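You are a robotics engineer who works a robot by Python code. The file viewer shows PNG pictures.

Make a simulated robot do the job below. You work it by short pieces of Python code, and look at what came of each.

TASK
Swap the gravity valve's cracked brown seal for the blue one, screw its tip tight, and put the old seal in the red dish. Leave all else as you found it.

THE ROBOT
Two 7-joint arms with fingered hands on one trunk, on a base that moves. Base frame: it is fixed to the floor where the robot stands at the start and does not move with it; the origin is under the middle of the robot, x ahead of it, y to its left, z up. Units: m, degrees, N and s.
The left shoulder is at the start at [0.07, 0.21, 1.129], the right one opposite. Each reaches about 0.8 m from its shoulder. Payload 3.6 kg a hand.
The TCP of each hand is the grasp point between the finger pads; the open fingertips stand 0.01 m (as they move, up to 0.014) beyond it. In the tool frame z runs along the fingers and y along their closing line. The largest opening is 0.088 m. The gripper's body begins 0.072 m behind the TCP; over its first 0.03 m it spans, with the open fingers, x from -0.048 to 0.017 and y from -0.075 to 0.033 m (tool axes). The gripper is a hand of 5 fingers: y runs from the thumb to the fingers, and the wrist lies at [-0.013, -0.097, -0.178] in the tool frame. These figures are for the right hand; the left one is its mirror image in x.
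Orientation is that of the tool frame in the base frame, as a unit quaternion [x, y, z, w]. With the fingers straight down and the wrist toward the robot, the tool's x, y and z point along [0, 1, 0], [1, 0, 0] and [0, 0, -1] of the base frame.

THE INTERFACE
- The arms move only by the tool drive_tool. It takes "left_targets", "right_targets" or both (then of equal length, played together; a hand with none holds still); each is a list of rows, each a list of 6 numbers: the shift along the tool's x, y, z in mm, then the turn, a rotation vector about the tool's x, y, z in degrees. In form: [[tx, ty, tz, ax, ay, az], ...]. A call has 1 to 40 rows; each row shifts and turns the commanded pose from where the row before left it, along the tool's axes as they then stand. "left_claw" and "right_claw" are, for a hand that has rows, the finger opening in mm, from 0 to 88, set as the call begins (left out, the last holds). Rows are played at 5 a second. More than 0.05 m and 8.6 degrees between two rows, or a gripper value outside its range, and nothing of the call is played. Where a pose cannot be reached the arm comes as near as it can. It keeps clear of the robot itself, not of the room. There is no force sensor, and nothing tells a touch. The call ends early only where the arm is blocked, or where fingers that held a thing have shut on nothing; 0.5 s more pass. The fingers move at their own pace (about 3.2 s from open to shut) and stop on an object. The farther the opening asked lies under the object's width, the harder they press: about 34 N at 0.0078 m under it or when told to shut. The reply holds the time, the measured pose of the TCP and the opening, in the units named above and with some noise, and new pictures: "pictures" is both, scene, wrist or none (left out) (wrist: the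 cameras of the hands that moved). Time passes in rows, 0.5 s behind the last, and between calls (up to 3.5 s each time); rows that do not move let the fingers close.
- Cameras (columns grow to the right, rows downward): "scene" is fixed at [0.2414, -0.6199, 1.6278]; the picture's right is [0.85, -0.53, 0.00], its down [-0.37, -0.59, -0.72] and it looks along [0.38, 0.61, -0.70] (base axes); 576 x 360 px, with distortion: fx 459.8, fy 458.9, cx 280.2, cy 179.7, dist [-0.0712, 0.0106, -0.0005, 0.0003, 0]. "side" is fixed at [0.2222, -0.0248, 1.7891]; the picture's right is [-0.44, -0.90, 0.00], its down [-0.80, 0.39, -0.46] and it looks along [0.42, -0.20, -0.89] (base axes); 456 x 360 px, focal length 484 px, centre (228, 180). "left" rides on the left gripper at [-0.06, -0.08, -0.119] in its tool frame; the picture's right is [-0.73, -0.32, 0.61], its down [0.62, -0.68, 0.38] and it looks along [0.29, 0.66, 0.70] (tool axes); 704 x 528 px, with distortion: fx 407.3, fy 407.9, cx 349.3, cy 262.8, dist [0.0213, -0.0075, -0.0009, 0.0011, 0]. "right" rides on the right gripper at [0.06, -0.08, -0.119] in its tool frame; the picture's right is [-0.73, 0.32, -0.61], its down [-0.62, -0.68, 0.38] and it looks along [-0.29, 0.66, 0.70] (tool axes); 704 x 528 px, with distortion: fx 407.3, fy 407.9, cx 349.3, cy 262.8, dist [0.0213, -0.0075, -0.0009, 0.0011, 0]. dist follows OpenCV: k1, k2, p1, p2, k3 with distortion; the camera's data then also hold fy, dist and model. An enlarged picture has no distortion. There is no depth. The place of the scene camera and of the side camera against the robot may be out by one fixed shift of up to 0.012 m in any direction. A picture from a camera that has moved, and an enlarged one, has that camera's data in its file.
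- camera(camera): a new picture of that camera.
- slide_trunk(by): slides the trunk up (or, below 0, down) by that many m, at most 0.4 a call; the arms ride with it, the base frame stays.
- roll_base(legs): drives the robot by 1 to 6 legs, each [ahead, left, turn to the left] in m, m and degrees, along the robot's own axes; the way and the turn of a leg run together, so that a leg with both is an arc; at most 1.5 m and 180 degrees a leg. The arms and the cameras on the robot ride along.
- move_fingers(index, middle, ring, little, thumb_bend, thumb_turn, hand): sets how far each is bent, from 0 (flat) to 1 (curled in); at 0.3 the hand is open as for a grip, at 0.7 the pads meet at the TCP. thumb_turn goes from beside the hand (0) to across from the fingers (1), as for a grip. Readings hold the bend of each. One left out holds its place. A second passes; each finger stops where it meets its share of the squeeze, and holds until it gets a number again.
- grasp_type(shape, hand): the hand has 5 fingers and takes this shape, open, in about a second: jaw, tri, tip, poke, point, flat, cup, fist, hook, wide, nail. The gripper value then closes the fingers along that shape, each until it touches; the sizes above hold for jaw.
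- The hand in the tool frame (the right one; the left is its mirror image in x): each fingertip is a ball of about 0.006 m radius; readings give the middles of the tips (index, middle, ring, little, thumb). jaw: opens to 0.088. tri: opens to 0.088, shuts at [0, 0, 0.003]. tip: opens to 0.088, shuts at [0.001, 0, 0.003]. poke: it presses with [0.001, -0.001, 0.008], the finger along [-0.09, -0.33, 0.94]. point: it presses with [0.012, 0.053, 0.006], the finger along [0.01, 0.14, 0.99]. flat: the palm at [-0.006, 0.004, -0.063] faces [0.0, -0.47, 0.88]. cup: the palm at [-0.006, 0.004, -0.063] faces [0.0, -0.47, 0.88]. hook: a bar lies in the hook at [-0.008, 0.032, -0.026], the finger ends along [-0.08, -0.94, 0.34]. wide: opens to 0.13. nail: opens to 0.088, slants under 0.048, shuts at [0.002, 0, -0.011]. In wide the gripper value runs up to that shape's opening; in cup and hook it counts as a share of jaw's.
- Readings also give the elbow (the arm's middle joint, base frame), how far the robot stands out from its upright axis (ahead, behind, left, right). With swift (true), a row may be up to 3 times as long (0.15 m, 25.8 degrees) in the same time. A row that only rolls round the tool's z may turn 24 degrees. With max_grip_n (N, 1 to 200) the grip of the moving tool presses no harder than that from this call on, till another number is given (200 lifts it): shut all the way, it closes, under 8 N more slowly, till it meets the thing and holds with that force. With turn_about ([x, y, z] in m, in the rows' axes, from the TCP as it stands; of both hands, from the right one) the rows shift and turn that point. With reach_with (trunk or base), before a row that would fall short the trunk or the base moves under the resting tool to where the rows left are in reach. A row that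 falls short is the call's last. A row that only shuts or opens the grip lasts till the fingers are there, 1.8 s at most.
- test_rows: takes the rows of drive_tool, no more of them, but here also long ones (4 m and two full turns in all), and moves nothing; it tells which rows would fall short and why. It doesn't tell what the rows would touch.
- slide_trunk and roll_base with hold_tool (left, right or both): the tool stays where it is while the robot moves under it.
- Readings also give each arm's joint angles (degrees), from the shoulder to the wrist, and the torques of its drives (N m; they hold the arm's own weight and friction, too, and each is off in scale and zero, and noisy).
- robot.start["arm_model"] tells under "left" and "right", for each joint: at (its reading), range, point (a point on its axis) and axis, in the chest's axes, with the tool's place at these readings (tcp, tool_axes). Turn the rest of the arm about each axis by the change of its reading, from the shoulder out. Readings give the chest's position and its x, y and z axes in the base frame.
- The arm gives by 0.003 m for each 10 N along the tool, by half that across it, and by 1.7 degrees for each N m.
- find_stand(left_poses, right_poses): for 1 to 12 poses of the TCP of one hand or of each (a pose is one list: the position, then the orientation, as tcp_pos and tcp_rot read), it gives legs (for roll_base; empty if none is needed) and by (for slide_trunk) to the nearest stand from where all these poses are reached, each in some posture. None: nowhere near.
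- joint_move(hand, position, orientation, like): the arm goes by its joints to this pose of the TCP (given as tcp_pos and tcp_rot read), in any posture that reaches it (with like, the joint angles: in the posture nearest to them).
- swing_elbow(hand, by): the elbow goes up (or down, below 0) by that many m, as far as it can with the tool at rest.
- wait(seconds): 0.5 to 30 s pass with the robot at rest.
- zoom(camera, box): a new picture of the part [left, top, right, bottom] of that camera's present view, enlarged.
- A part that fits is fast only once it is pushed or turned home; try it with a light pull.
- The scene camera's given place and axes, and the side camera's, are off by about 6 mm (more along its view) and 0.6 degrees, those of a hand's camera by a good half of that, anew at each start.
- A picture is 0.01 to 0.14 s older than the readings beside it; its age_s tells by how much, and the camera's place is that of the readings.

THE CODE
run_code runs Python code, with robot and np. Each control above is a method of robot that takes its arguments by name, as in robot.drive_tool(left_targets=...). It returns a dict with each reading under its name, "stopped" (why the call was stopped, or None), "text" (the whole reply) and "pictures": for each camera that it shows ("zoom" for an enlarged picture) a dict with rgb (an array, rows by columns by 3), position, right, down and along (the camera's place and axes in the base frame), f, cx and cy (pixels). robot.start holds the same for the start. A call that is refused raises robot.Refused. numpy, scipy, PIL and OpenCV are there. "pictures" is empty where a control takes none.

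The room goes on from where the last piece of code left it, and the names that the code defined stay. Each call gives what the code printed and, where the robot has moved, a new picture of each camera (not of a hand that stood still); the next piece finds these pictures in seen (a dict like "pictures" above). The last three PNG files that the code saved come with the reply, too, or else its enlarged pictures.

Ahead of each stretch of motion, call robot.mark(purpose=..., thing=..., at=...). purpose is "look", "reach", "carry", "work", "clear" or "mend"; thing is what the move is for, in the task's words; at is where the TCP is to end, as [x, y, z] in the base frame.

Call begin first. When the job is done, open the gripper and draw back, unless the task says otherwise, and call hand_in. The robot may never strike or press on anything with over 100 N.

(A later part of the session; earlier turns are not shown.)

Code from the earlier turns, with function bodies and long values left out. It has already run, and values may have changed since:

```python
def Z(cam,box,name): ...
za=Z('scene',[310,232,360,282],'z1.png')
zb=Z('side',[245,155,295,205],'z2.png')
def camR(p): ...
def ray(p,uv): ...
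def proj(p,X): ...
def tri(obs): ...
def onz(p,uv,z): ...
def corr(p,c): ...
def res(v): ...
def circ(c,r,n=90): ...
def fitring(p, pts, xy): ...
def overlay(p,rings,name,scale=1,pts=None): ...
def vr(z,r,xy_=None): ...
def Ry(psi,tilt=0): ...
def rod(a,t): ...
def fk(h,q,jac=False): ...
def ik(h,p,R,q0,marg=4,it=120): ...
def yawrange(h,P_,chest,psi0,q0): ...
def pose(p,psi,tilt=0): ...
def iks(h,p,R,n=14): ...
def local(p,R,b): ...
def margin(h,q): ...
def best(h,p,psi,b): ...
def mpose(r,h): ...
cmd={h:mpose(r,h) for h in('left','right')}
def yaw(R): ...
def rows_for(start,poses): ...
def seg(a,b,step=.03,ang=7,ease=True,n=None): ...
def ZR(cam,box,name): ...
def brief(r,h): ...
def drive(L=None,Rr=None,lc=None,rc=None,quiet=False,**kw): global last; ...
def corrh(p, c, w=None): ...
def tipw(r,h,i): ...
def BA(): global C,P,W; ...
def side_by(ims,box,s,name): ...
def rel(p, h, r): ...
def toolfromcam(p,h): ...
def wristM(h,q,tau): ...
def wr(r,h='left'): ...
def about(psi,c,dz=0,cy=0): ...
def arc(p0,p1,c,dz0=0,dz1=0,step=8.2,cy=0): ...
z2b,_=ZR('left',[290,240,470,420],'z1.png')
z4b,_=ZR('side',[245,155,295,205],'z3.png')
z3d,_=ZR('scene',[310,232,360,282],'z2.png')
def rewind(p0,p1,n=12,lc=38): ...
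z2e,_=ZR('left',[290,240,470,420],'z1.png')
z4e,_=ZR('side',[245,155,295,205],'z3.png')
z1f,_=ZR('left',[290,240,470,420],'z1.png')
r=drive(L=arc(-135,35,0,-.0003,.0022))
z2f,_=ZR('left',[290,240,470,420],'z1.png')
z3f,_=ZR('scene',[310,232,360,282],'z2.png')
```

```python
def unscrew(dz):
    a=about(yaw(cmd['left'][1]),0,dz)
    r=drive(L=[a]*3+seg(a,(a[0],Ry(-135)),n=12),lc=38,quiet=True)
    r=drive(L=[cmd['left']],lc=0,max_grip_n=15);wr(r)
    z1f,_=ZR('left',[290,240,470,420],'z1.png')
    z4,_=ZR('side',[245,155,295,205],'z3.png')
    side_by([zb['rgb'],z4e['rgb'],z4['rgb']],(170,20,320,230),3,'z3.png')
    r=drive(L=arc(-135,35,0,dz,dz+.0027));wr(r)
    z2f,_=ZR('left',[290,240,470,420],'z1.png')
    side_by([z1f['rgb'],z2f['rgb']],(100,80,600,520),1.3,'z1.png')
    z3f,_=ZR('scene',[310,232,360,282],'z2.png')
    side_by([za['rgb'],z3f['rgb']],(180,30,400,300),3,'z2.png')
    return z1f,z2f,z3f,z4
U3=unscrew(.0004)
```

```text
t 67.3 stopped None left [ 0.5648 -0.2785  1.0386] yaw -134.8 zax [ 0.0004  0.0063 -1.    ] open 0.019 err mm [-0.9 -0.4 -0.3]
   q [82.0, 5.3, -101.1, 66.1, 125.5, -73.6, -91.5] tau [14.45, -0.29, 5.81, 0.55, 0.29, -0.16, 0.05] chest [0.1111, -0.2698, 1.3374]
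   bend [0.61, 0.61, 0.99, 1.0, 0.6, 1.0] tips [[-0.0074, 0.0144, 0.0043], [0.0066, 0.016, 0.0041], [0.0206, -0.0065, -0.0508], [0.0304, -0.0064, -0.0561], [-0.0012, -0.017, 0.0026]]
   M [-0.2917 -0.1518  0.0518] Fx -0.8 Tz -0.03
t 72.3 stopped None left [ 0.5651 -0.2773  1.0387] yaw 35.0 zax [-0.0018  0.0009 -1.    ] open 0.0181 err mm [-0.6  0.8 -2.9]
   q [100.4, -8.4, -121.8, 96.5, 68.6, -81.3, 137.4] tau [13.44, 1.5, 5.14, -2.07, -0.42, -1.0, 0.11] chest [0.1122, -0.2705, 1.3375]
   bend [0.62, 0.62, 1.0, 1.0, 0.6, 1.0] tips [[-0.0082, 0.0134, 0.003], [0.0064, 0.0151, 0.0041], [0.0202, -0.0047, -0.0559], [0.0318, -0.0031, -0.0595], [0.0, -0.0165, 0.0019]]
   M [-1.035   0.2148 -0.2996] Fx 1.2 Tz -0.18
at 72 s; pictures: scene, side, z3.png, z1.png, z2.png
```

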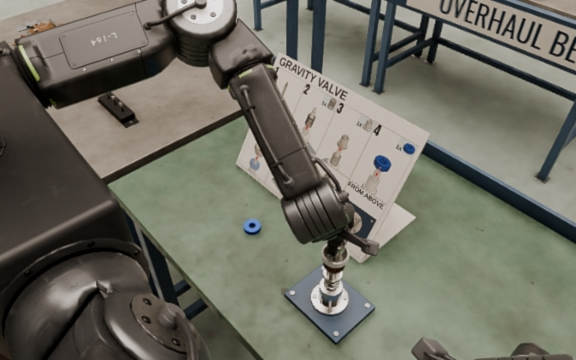

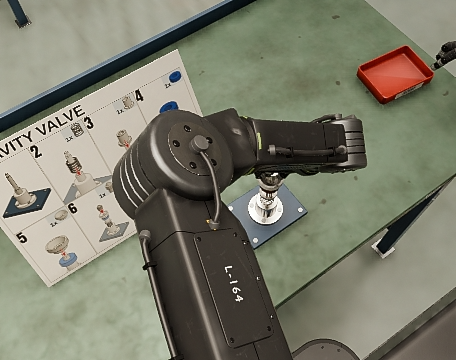

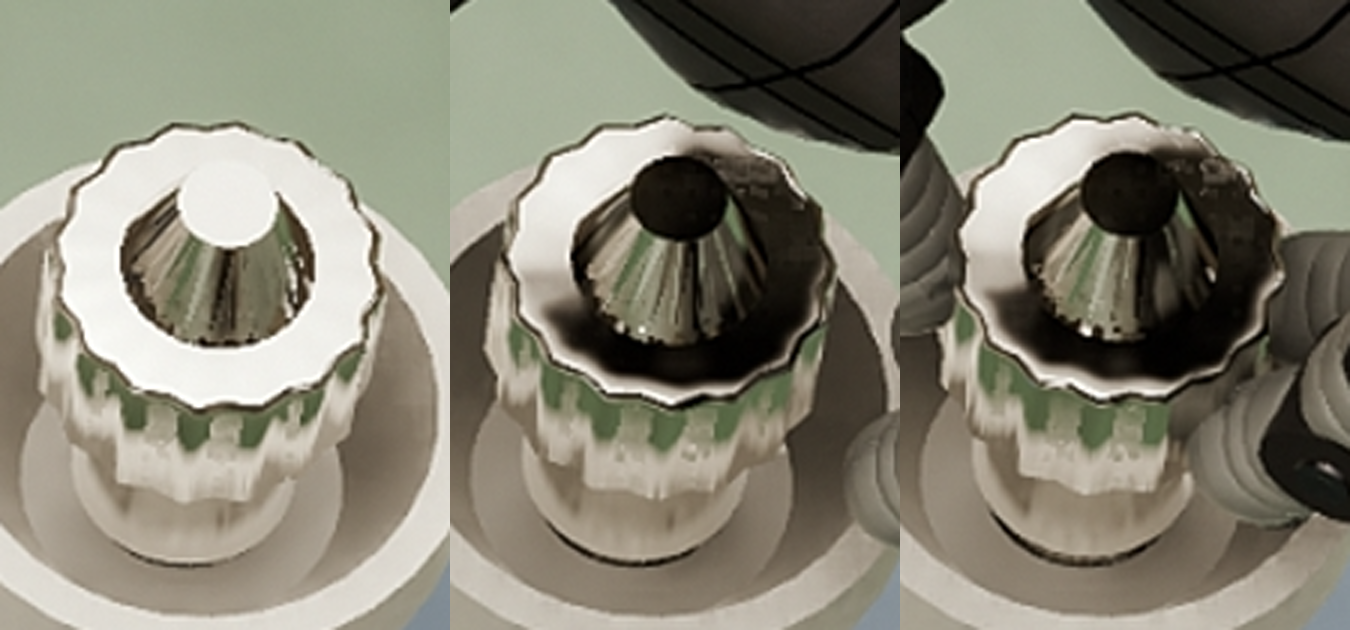

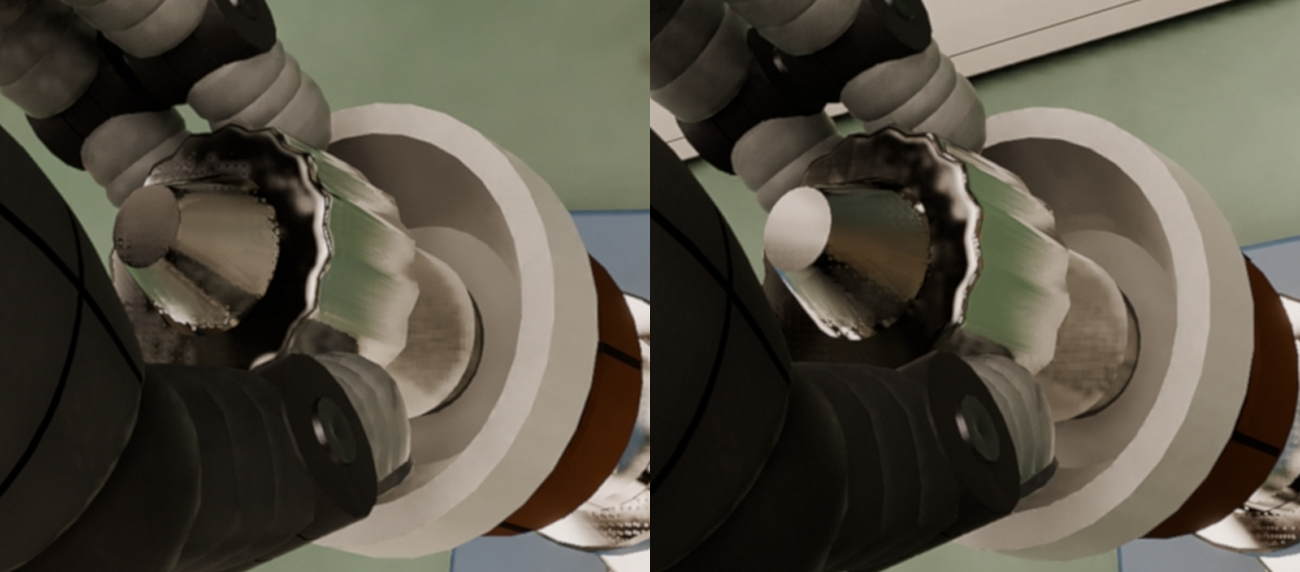

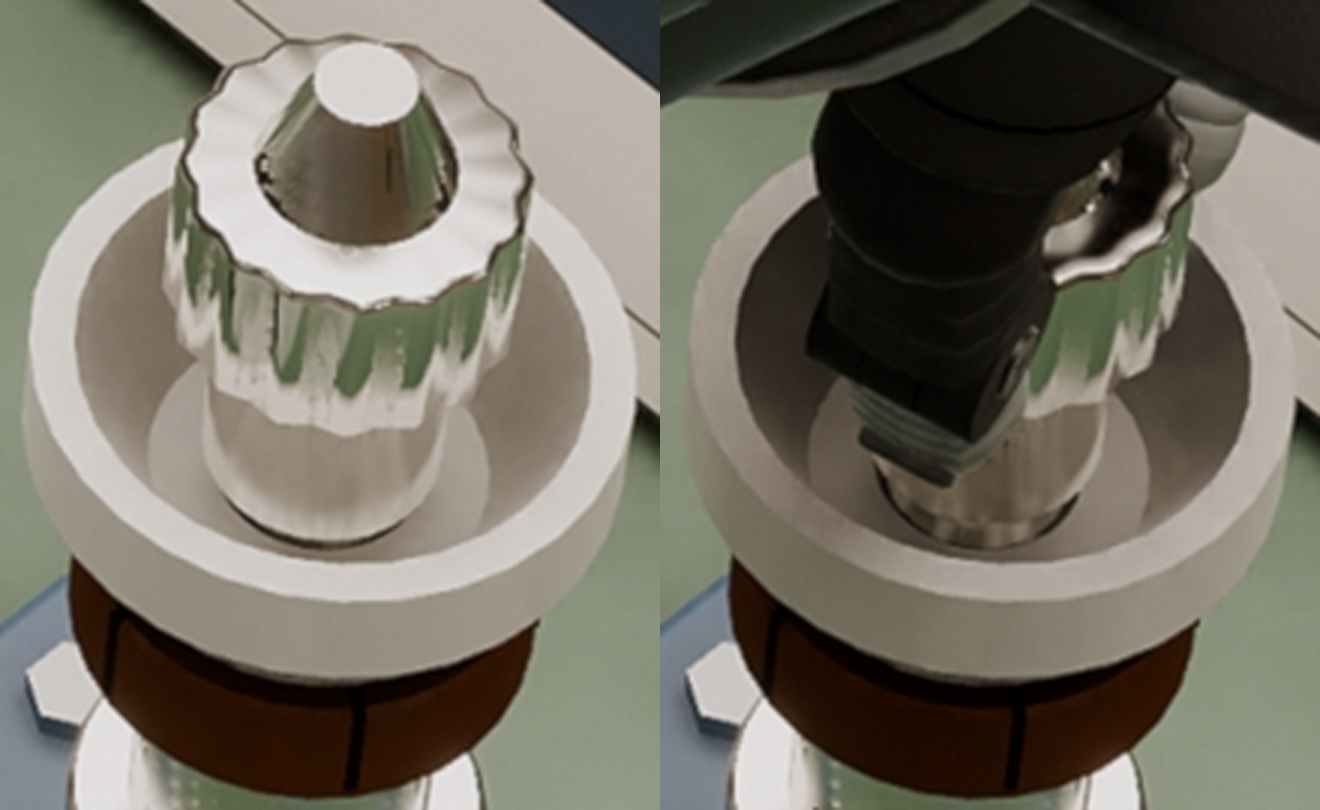

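```python
r=drive(L=[about(35,0,.0043),about(35,0,.0055)]);wr(r)
z2g,_=ZR('left',[290,240,470,420],'z1.png')
side_by([U3[1]['rgb'],z2g['rgb']],(100,80,600,520),1.3,'z1.png')
z3g,_=ZR('scene',[310,232,360,282],'z2.png')
side_by([U3[2]['rgb'],z3g['rgb']],(180,30,400,300),3,'z2.png')
```

```text
t 72.9 stopped None left [ 0.565  -0.277   1.0391] yaw 34.7 zax [-0.0008  0.0027 -1.    ] open 0.0183 err mm [-0.7  1.1 -4.9]
   q [100.5, -8.3, -121.8, 96.6, 68.6, -81.4, 137.2] tau [15.29, 2.71, 6.18, -1.82, -0.74, -1.29, -0.01] chest [0.1121, -0.2705, 1.3374]
   bend [0.62, 0.62, 1.0, 1.0, 0.6, 1.0] tips [[-0.0082, 0.0134, 0.003], [0.0064, 0.0151, 0.0041], [0.0202, -0.0047, -0.0559], [0.0318, -0.0031, -0.0595], [-0.0002, -0.017, 0.0018]]
   M [-1.4539  0.2684 -0.1897] Fx 1.5 Tz -0.05
at 73 s; pictures: scene, side, z1.png, z2.png
```

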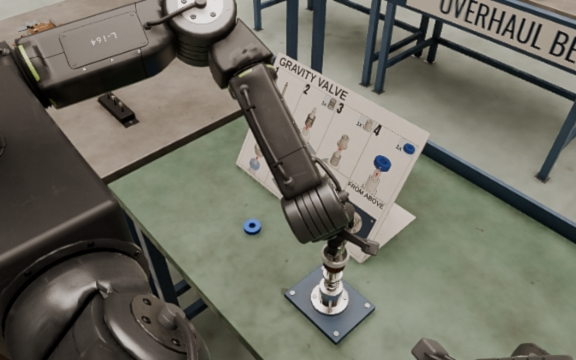

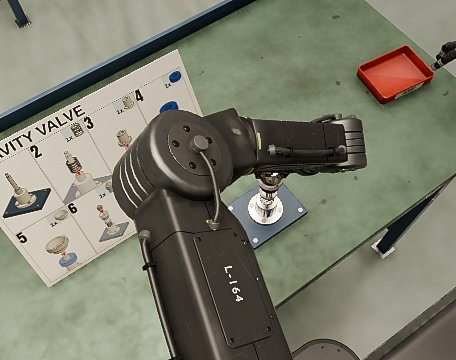

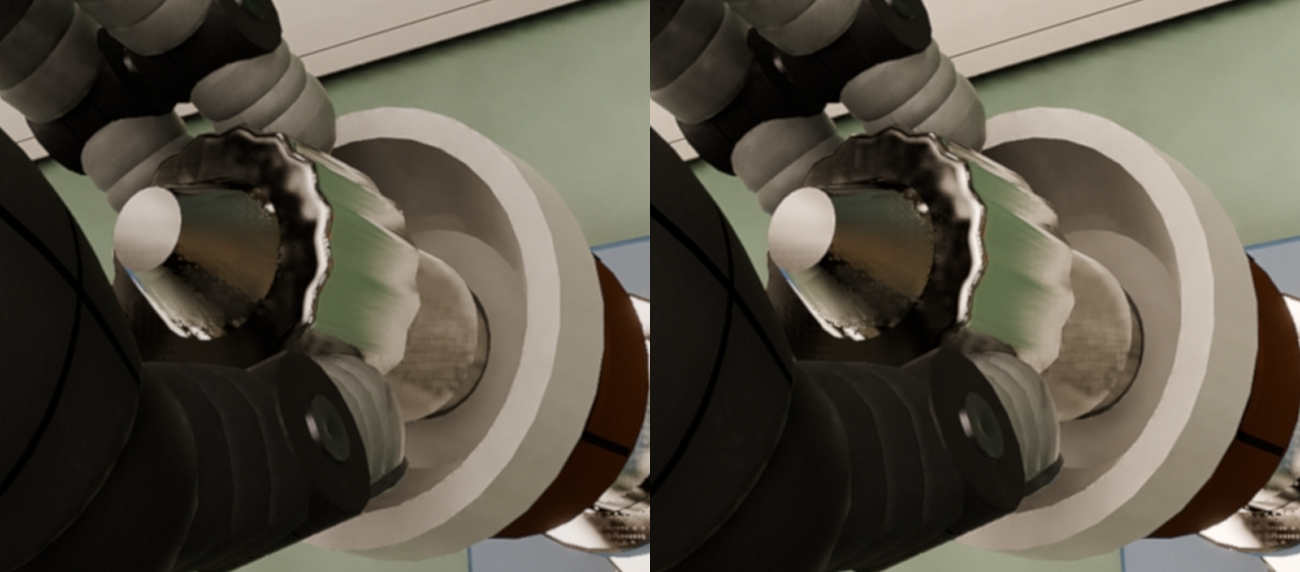

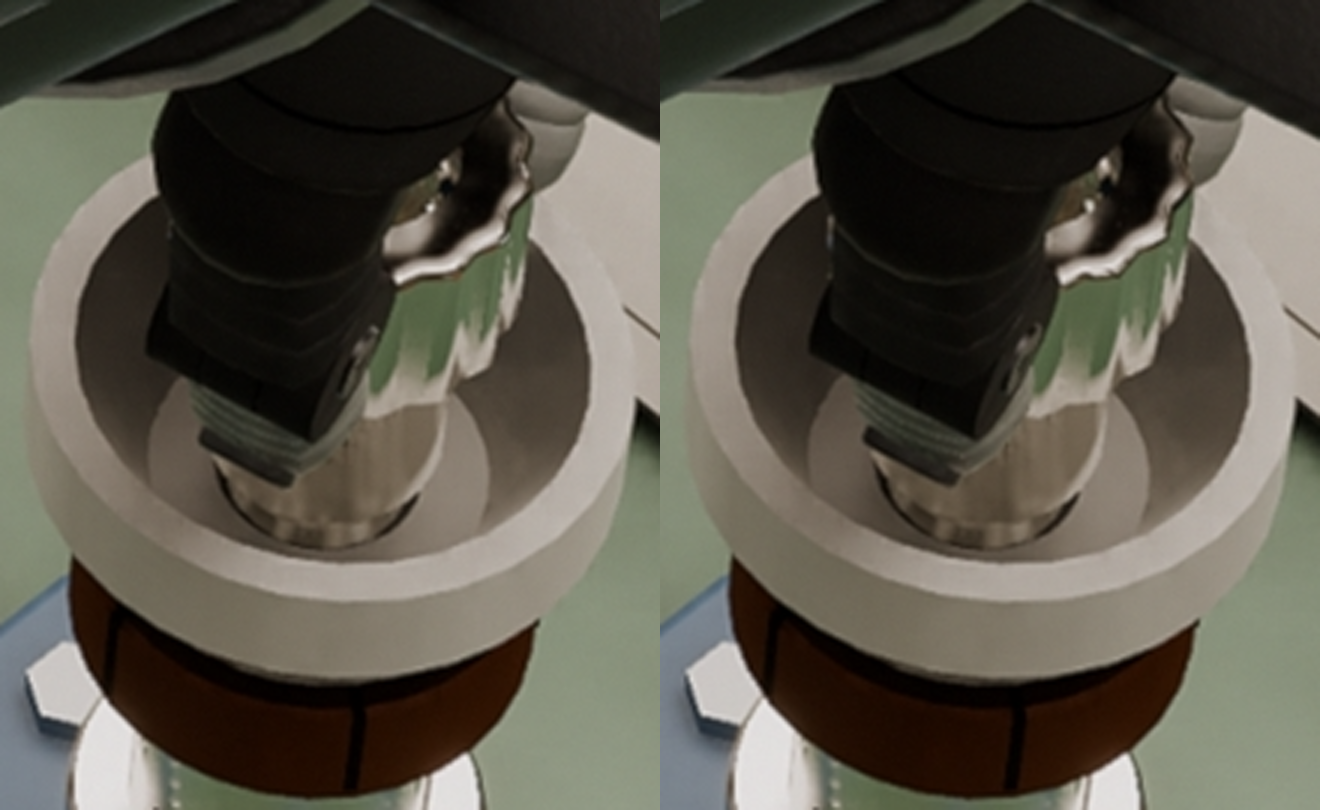

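```python
U4=unscrew(.0018)
```

```text
t 78.5 stopped None left [ 0.5649 -0.277   1.039 ] yaw -134.7 zax [-0.0008 -0.0018 -1.    ] open 0.0199 err mm [-0.8  1.1 -1.3]
   q [82.0, 5.5, -101.1, 66.3, 125.8, -73.3, -91.7] tau [14.53, 0.02, 5.48, -0.01, 0.23, -0.15, 0.04] chest [0.1115, -0.2699, 1.3391]
   bend [0.62, 0.62, 0.99, 1.0, 0.59, 1.0] tips [[-0.0069, 0.0152, 0.004], [0.0077, 0.0151, 0.0032], [0.0202, -0.0063, -0.0508], [0.0305, -0.0072, -0.0558], [0.0, -0.0171, 0.0017]]
   M [-0.2325 -0.1384  0.0542] Fx -0.8 Tz -0.02
t 83.5 stopped None left [ 0.5644 -0.2775  1.0414] yaw 34.9 zax [-0.0009 -0.0018 -1.    ] open 0.0194 err mm [-1.3  0.6 -1.6]
   q [100.5, -7.9, -121.7, 97.0, 68.3, -81.3, 137.5] tau [13.02, 2.23, 4.8, -2.0, -0.48, -1.4, 0.07] chest [0.1115, -0.2725, 1.3392]
   bend [0.62, 0.63, 1.0, 1.0, 0.58, 1.0] tips [[-0.0083, 0.016, 0.0033], [0.0074, 0.0143, 0.0032], [0.0202, -0.0046, -0.0541], [0.0306, -0.0059, -0.0582], [-0.0008, -0.0164, 0.0019]]
   M [-1.3674  0.4211 -0.405 ] Fx 2.3 Tz -0.18
at 83 s; pictures: scene, side, z3.png, z1.png, z2.png
```

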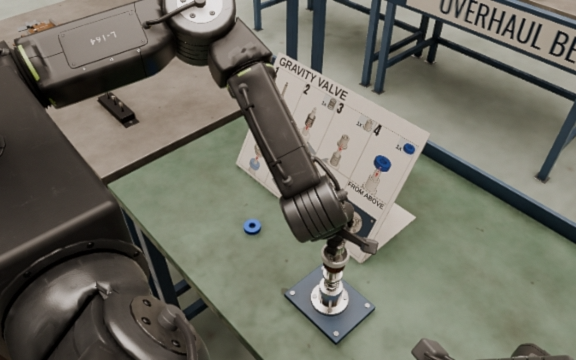

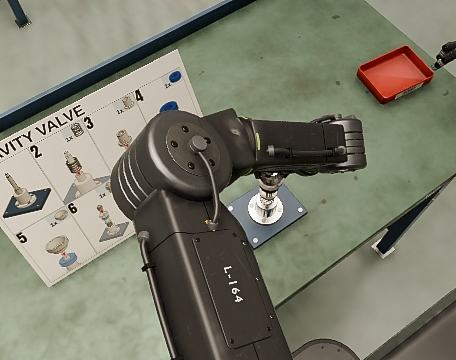

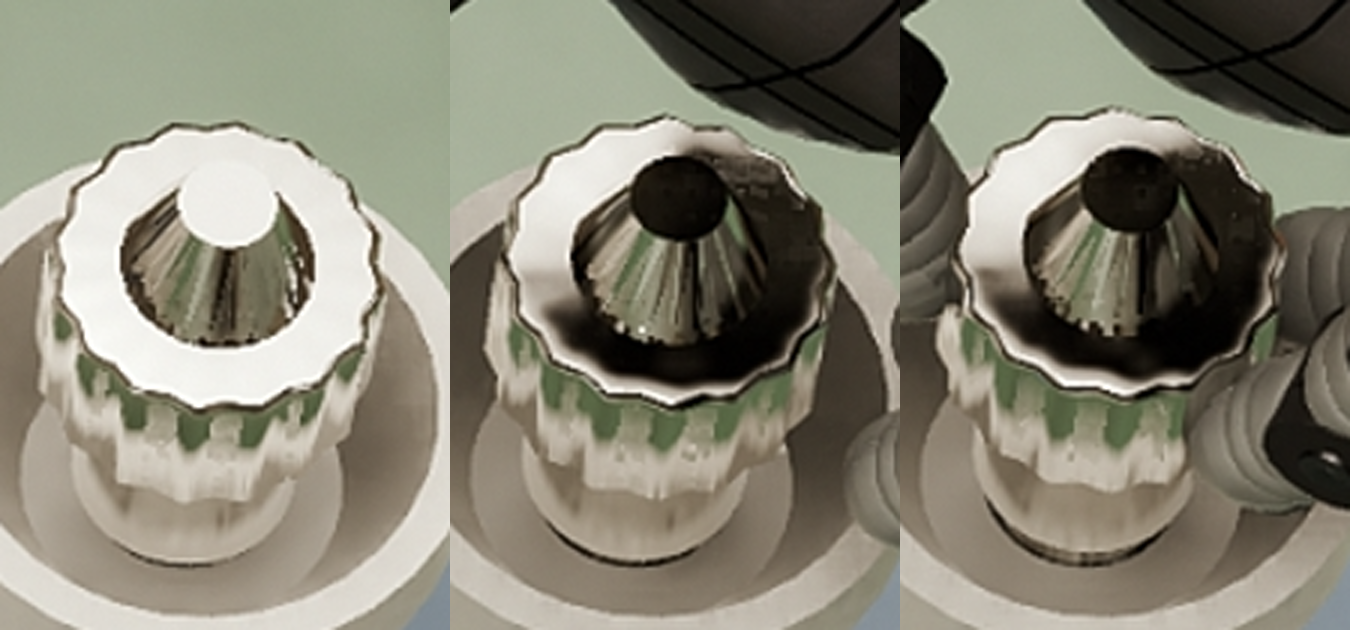

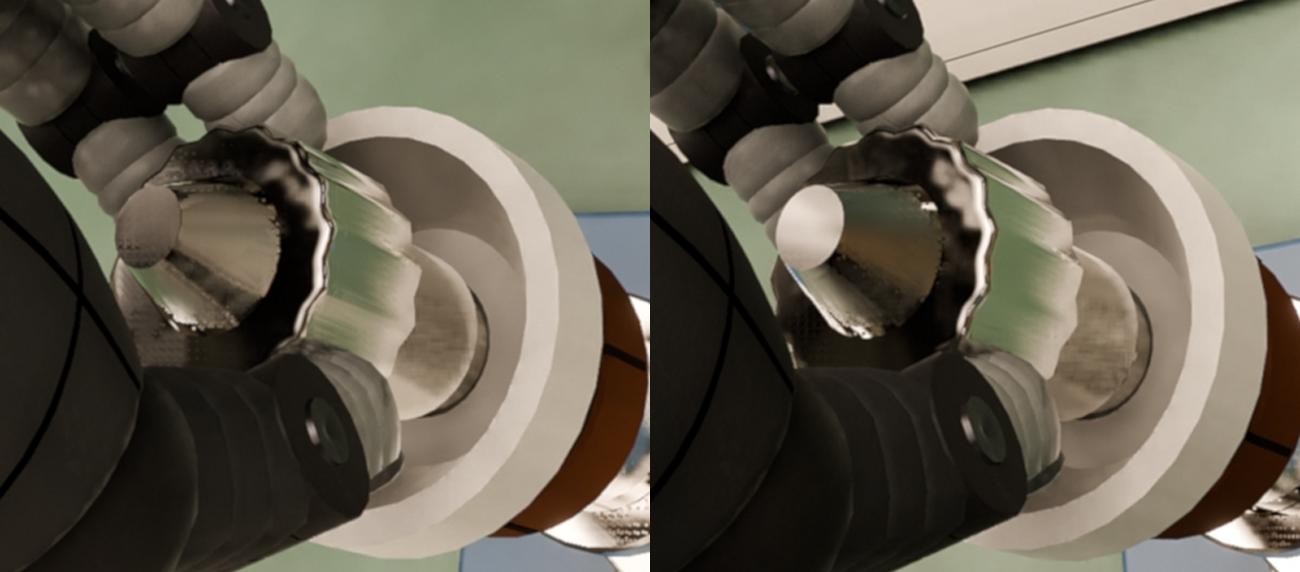

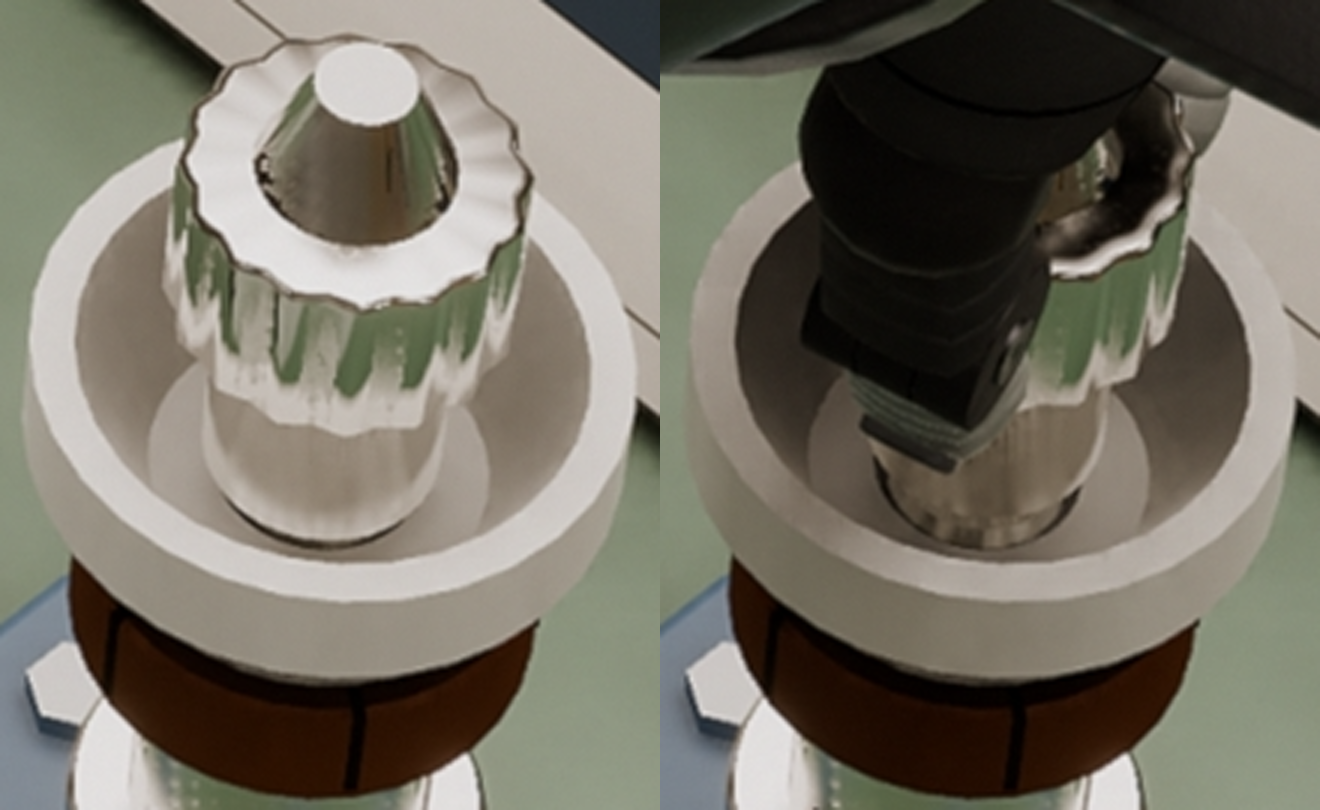

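```python
U5=unscrew(.0022)
```

```text
t 89.2 stopped None left [ 0.5643 -0.2769  1.0382] yaw -134.9 zax [ 0.0008  0.0018 -1.    ] open 0.0194 err mm [-1.4  1.2 -2.5]
   q [82.0, 5.3, -101.0, 66.1, 125.5, -73.6, -91.8] tau [14.87, 0.3, 5.74, -0.53, -0.03, 0.37, -0.02] chest [0.1108, -0.2711, 1.337]
   bend [0.62, 0.62, 0.99, 1.0, 0.6, 1.0] tips [[-0.0076, 0.0147, 0.003], [0.0077, 0.0156, 0.0028], [0.0208, -0.0051, -0.0515], [0.0301, -0.006, -0.0562], [0.0, -0.0171, 0.0019]]
   M [ 0.037   0.3067 -0.2061] Fx 1.7 Tz -0.04
t 94.4 stopped None left [ 0.5657 -0.2772  1.0403] yaw 35.0 zax [-0.0018  0.0009 -1.    ] open 0.0181 err mm [ 0.   0.9 -3.1]
   q [100.7, -8.4, -121.9, 96.5, 68.9, -81.1, 137.3] tau [13.08, 1.29, 5.55, -1.8, -0.41, -1.03, 0.06] chest [0.1115, -0.2714, 1.3376]
   bend [0.62, 0.62, 1.0, 1.0, 0.6, 1.0] tips [[-0.0076, 0.0143, 0.0026], [0.0077, 0.0156, 0.0028], [0.0213, -0.0044, -0.0541], [0.0305, -0.0049, -0.0593], [-0.0011, -0.0173, 0.002]]
   M [-1.0447  0.2727 -0.2806] Fx 1.5 Tz -0.13
at 94 s; pictures: scene, side, z3.png, z1.png, z2.png
```

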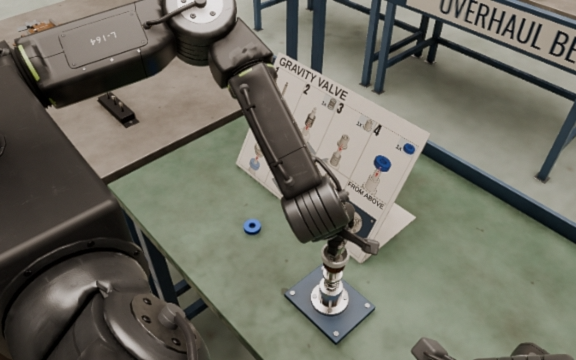

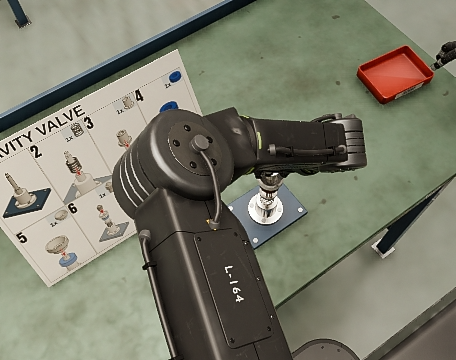

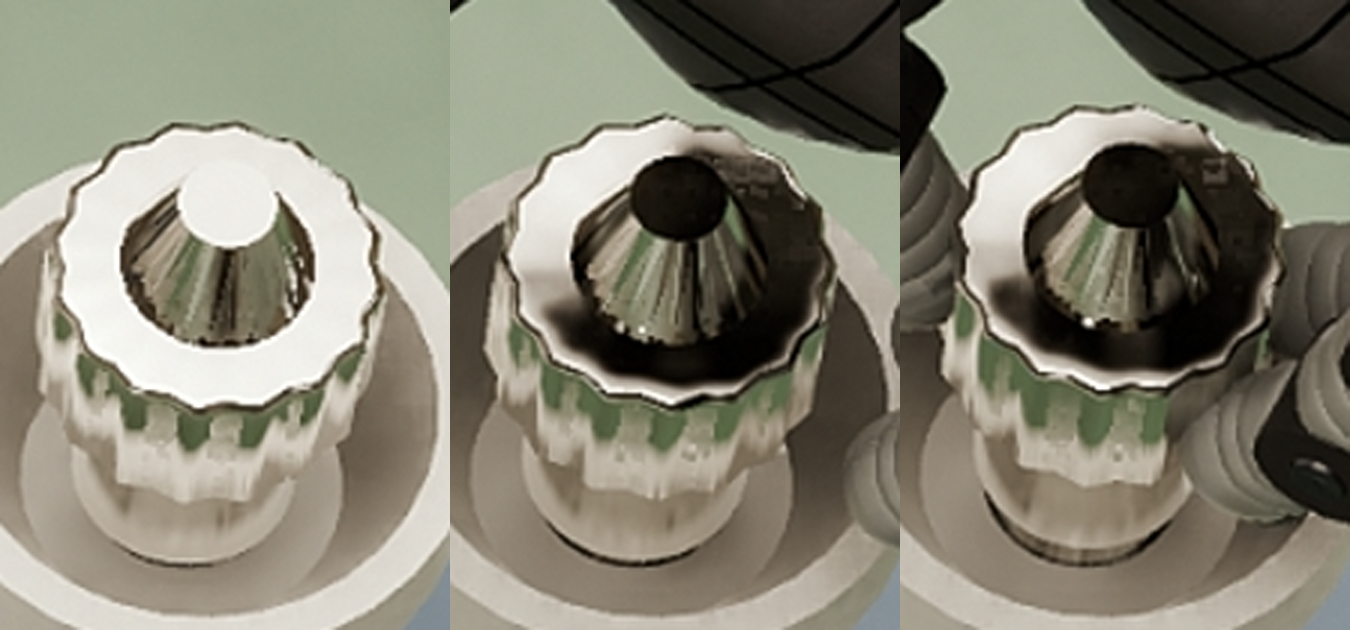

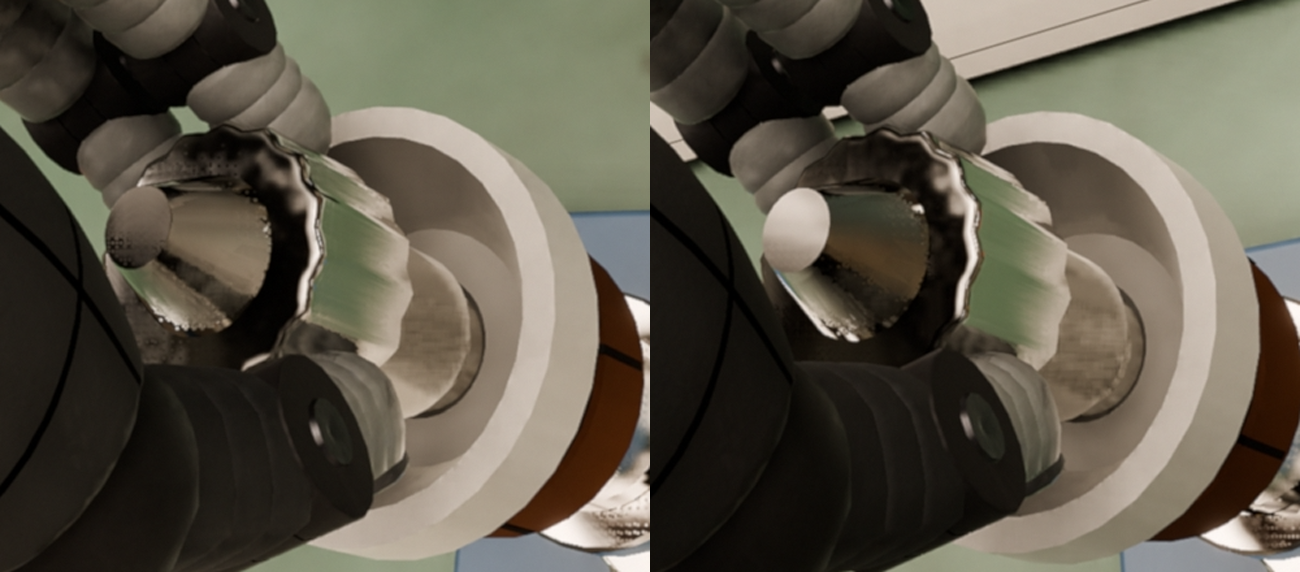

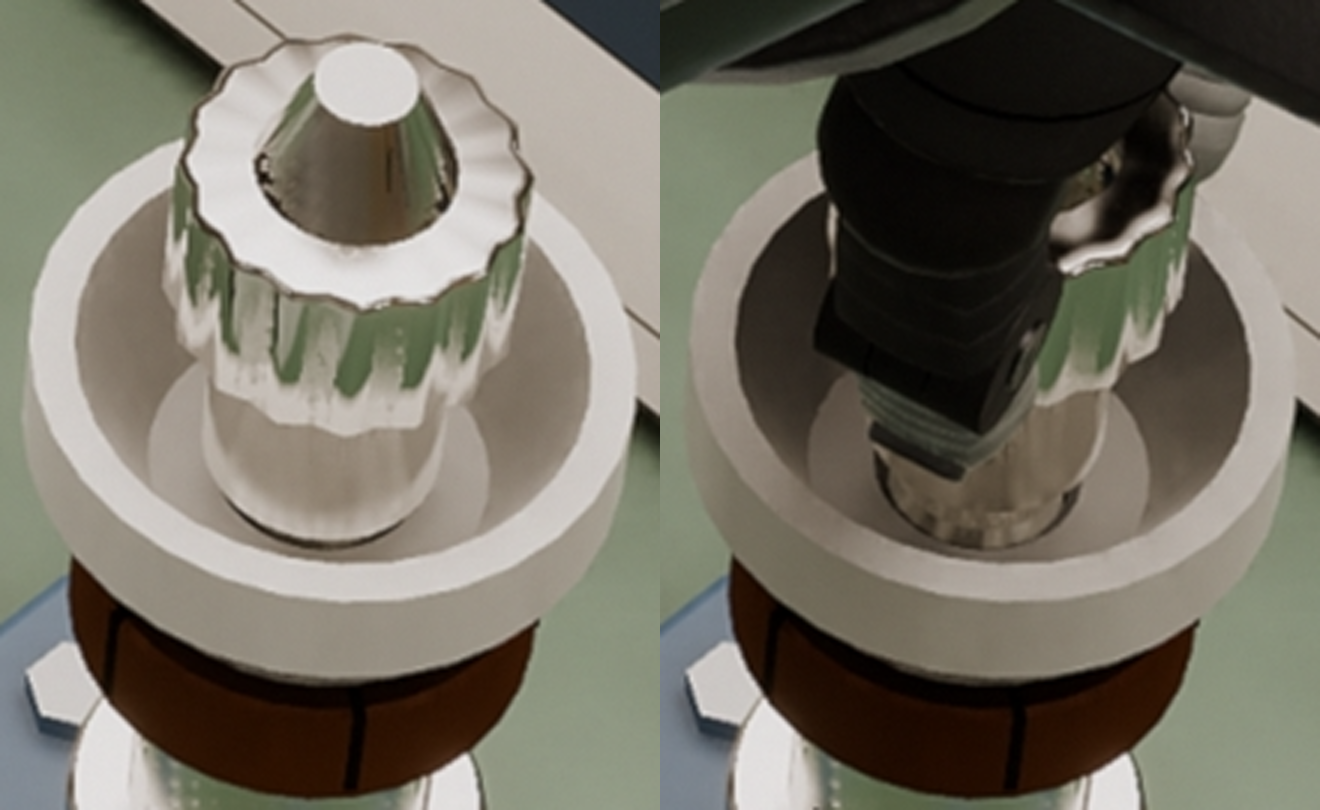

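```python
U6=unscrew(.0045)
```

```text
t 100.9 stopped None left [ 0.564  -0.2768  1.0397] yaw -135.2 zax [-0.0034 -0.0029 -1.    ] open 0.0178 err mm [-1.7  1.3 -3.3]
   q [82.9, 5.3, -102.4, 66.1, 127.4, -73.1, -92.6] tau [14.77, 0.34, 5.91, 0.23, 0.3, -0.07, 0.11] chest [0.1113, -0.2697, 1.3376]
   bend [0.62, 0.62, 0.98, 1.0, 0.6, 1.0] tips [[-0.0078, 0.015, 0.0032], [0.008, 0.0146, 0.0032], [0.021, -0.0068, -0.0516], [0.0298, -0.0051, -0.0559], [0.0014, -0.0171, 0.0027]]
   M [-0.283  -0.1119 -0.0534] Fx -0.6 Tz -0.11
t 106.0 stopped None left [ 0.5651 -0.2772  1.0411] yaw 34.9 zax [-0.0018  0.0009 -1.    ] open 0.0179 err mm [-0.6  0.9 -4.6]
   q [101.0, -8.3, -121.8, 96.8, 68.9, -81.1, 137.4] tau [13.21, 1.1, 5.67, -1.98, -0.47, -0.98, 0.07] chest [0.1128, -0.2713, 1.3371]
   bend [0.62, 0.63, 1.0, 1.0, 0.6, 1.0] tips [[-0.0072, 0.0148, 0.0032], [0.0082, 0.014, 0.0031], [0.0214, -0.0047, -0.0548], [0.0317, -0.0055, -0.0587], [-0.0007, -0.0185, 0.0025]]
   M [-1.0508  0.2016 -0.2396] Fx 1.1 Tz -0.13
at 106 s; pictures: scene, side, z3.png, z1.png, z2.png
```

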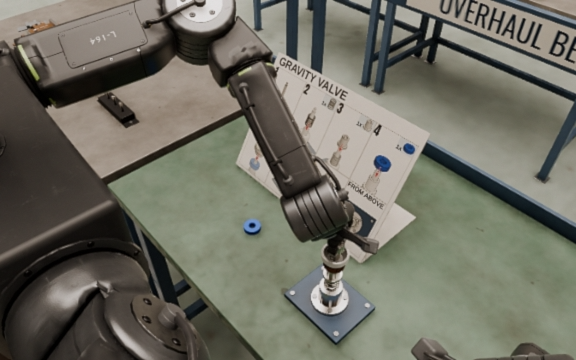

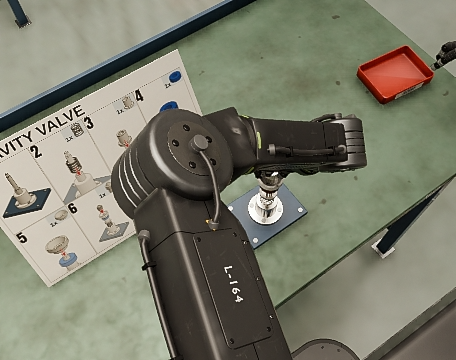

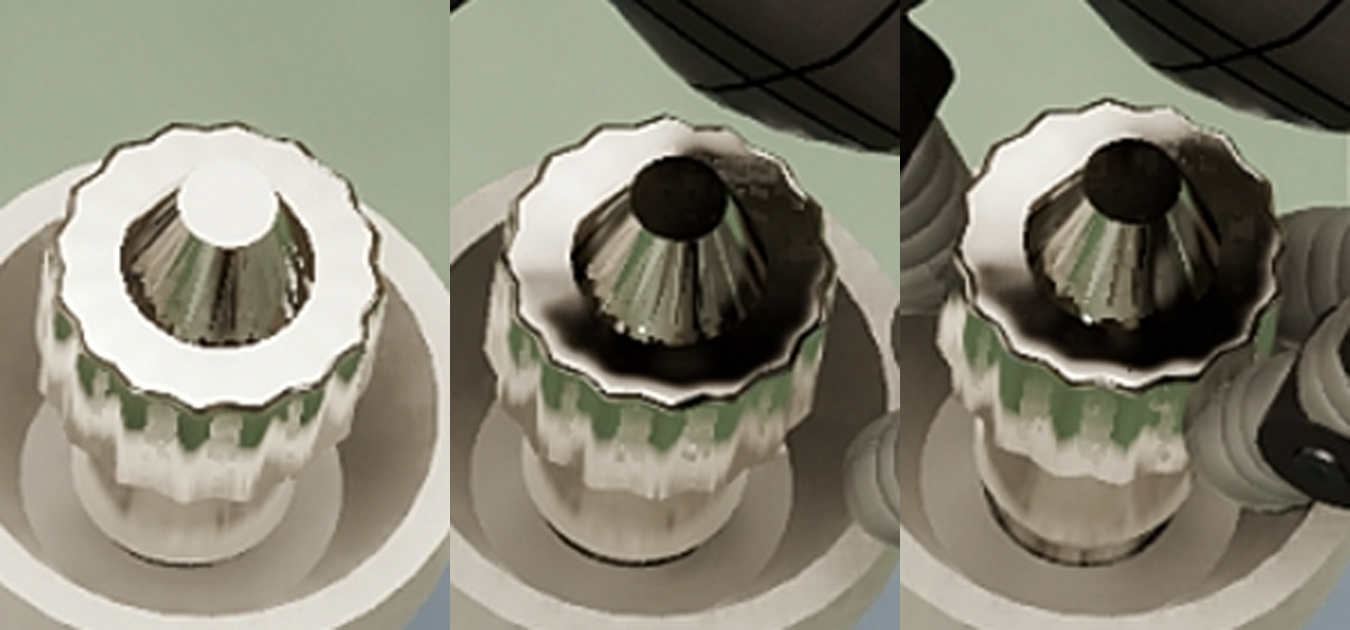

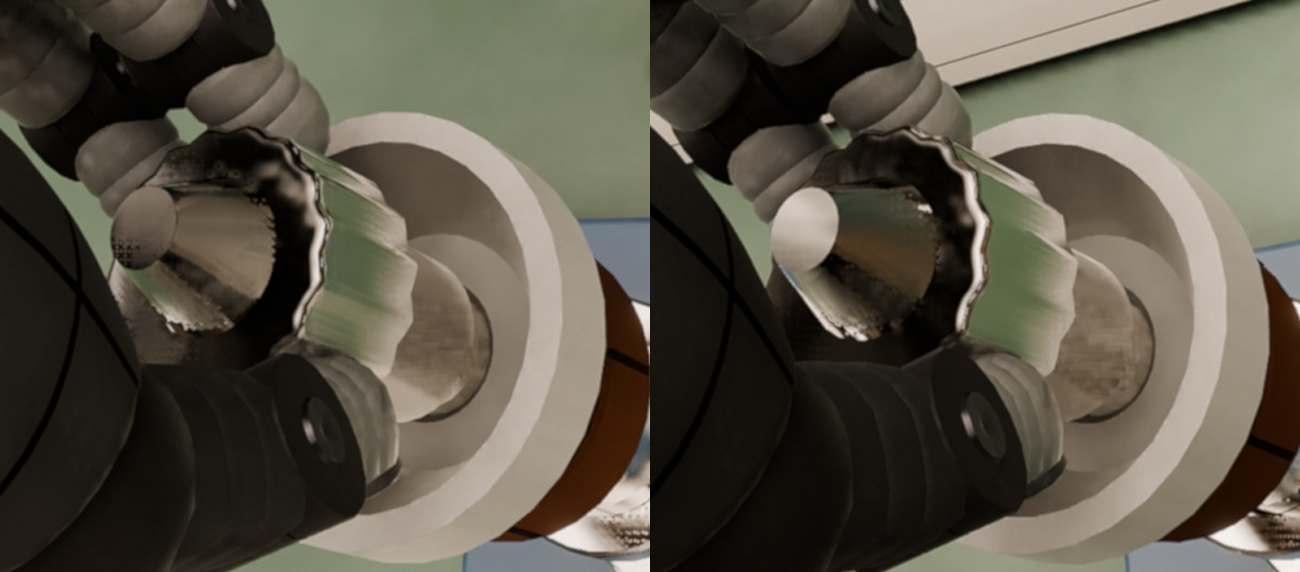

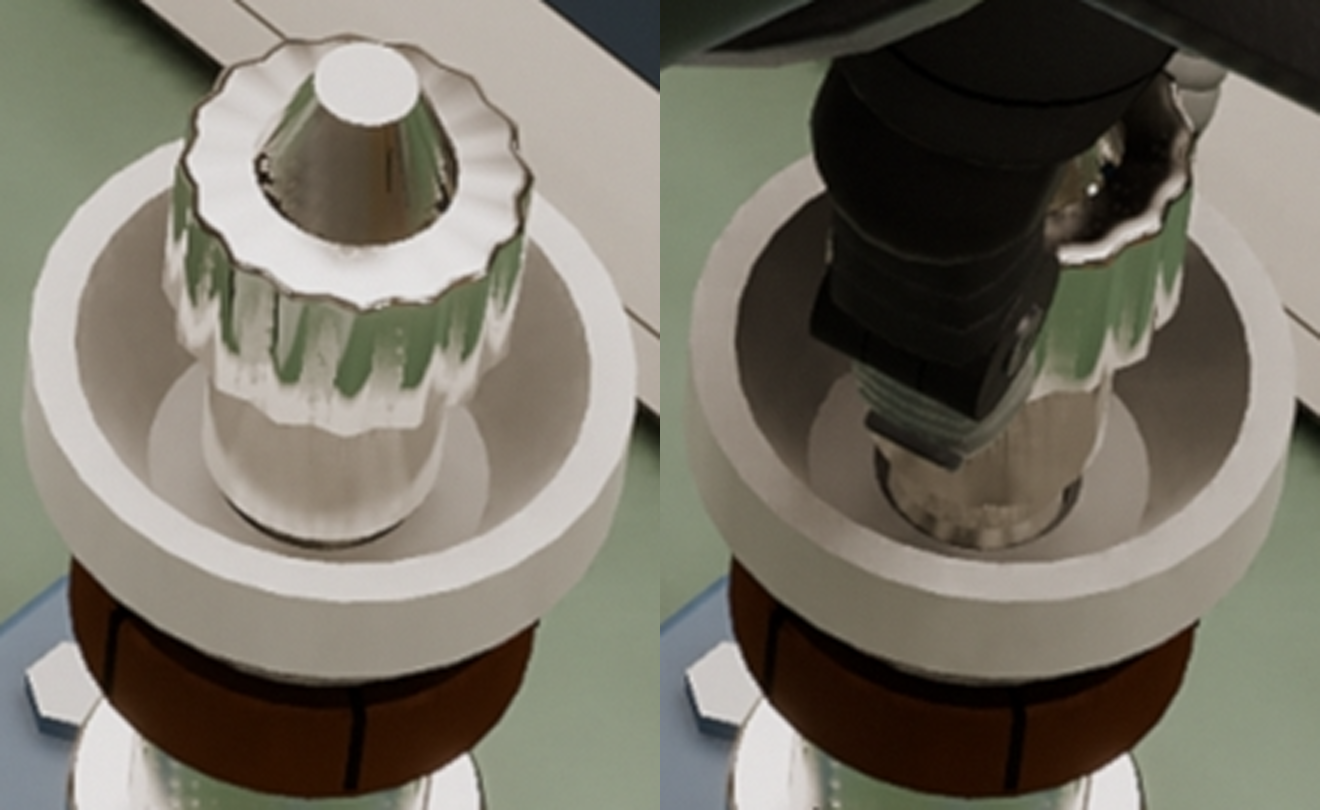

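```python
U7=unscrew(.0064)
```

```text
t 112.5 stopped None left [ 0.5652 -0.277   1.0413] yaw -135.0 zax [ 0.0008  0.0018 -1.    ] open 0.0178 err mm [-0.5  1.1 -3.6]
   q [82.7, 5.4, -101.8, 66.1, 126.5, -73.4, -92.1] tau [14.86, 0.1, 6.14, -0.62, 0.1, 0.03, -0.07] chest [0.1117, -0.2711, 1.3391]
   bend [0.6, 0.6, 0.98, 1.0, 0.6, 1.0] tips [[-0.0068, 0.0162, 0.0046], [0.007, 0.0166, 0.0039], [0.0211, -0.0068, -0.0514], [0.0296, -0.0061, -0.0558], [-0.0001, -0.016, 0.0008]]
   M [-0.124   0.0697  0.0351] Fx 0.4 Tz 0.07
t 117.7 stopped None left [ 0.5652 -0.2778  1.0424] yaw 35.0 zax [ 0.  0. -1.] open 0.0173 err mm [-0.5  0.3 -5.2]
   q [101.1, -8.3, -121.9, 96.7, 69.1, -81.0, 137.4] tau [14.35, 2.32, 4.12, -2.18, -0.51, -1.46, 0.06] chest [0.1113, -0.2731, 1.3381]
   bend [0.62, 0.62, 1.0, 1.0, 0.6, 1.0] tips [[-0.0088, 0.0144, 0.0029], [0.007, 0.0154, 0.0033], [0.0216, -0.0037, -0.0541], [0.031, -0.0056, -0.0592], [-0.0003, -0.0175, 0.0018]]
   M [-1.4306  0.4441 -0.4098] Fx 2.5 Tz -0.17
at 118 s; pictures: scene, side, z3.png, z1.png, z2.png
```

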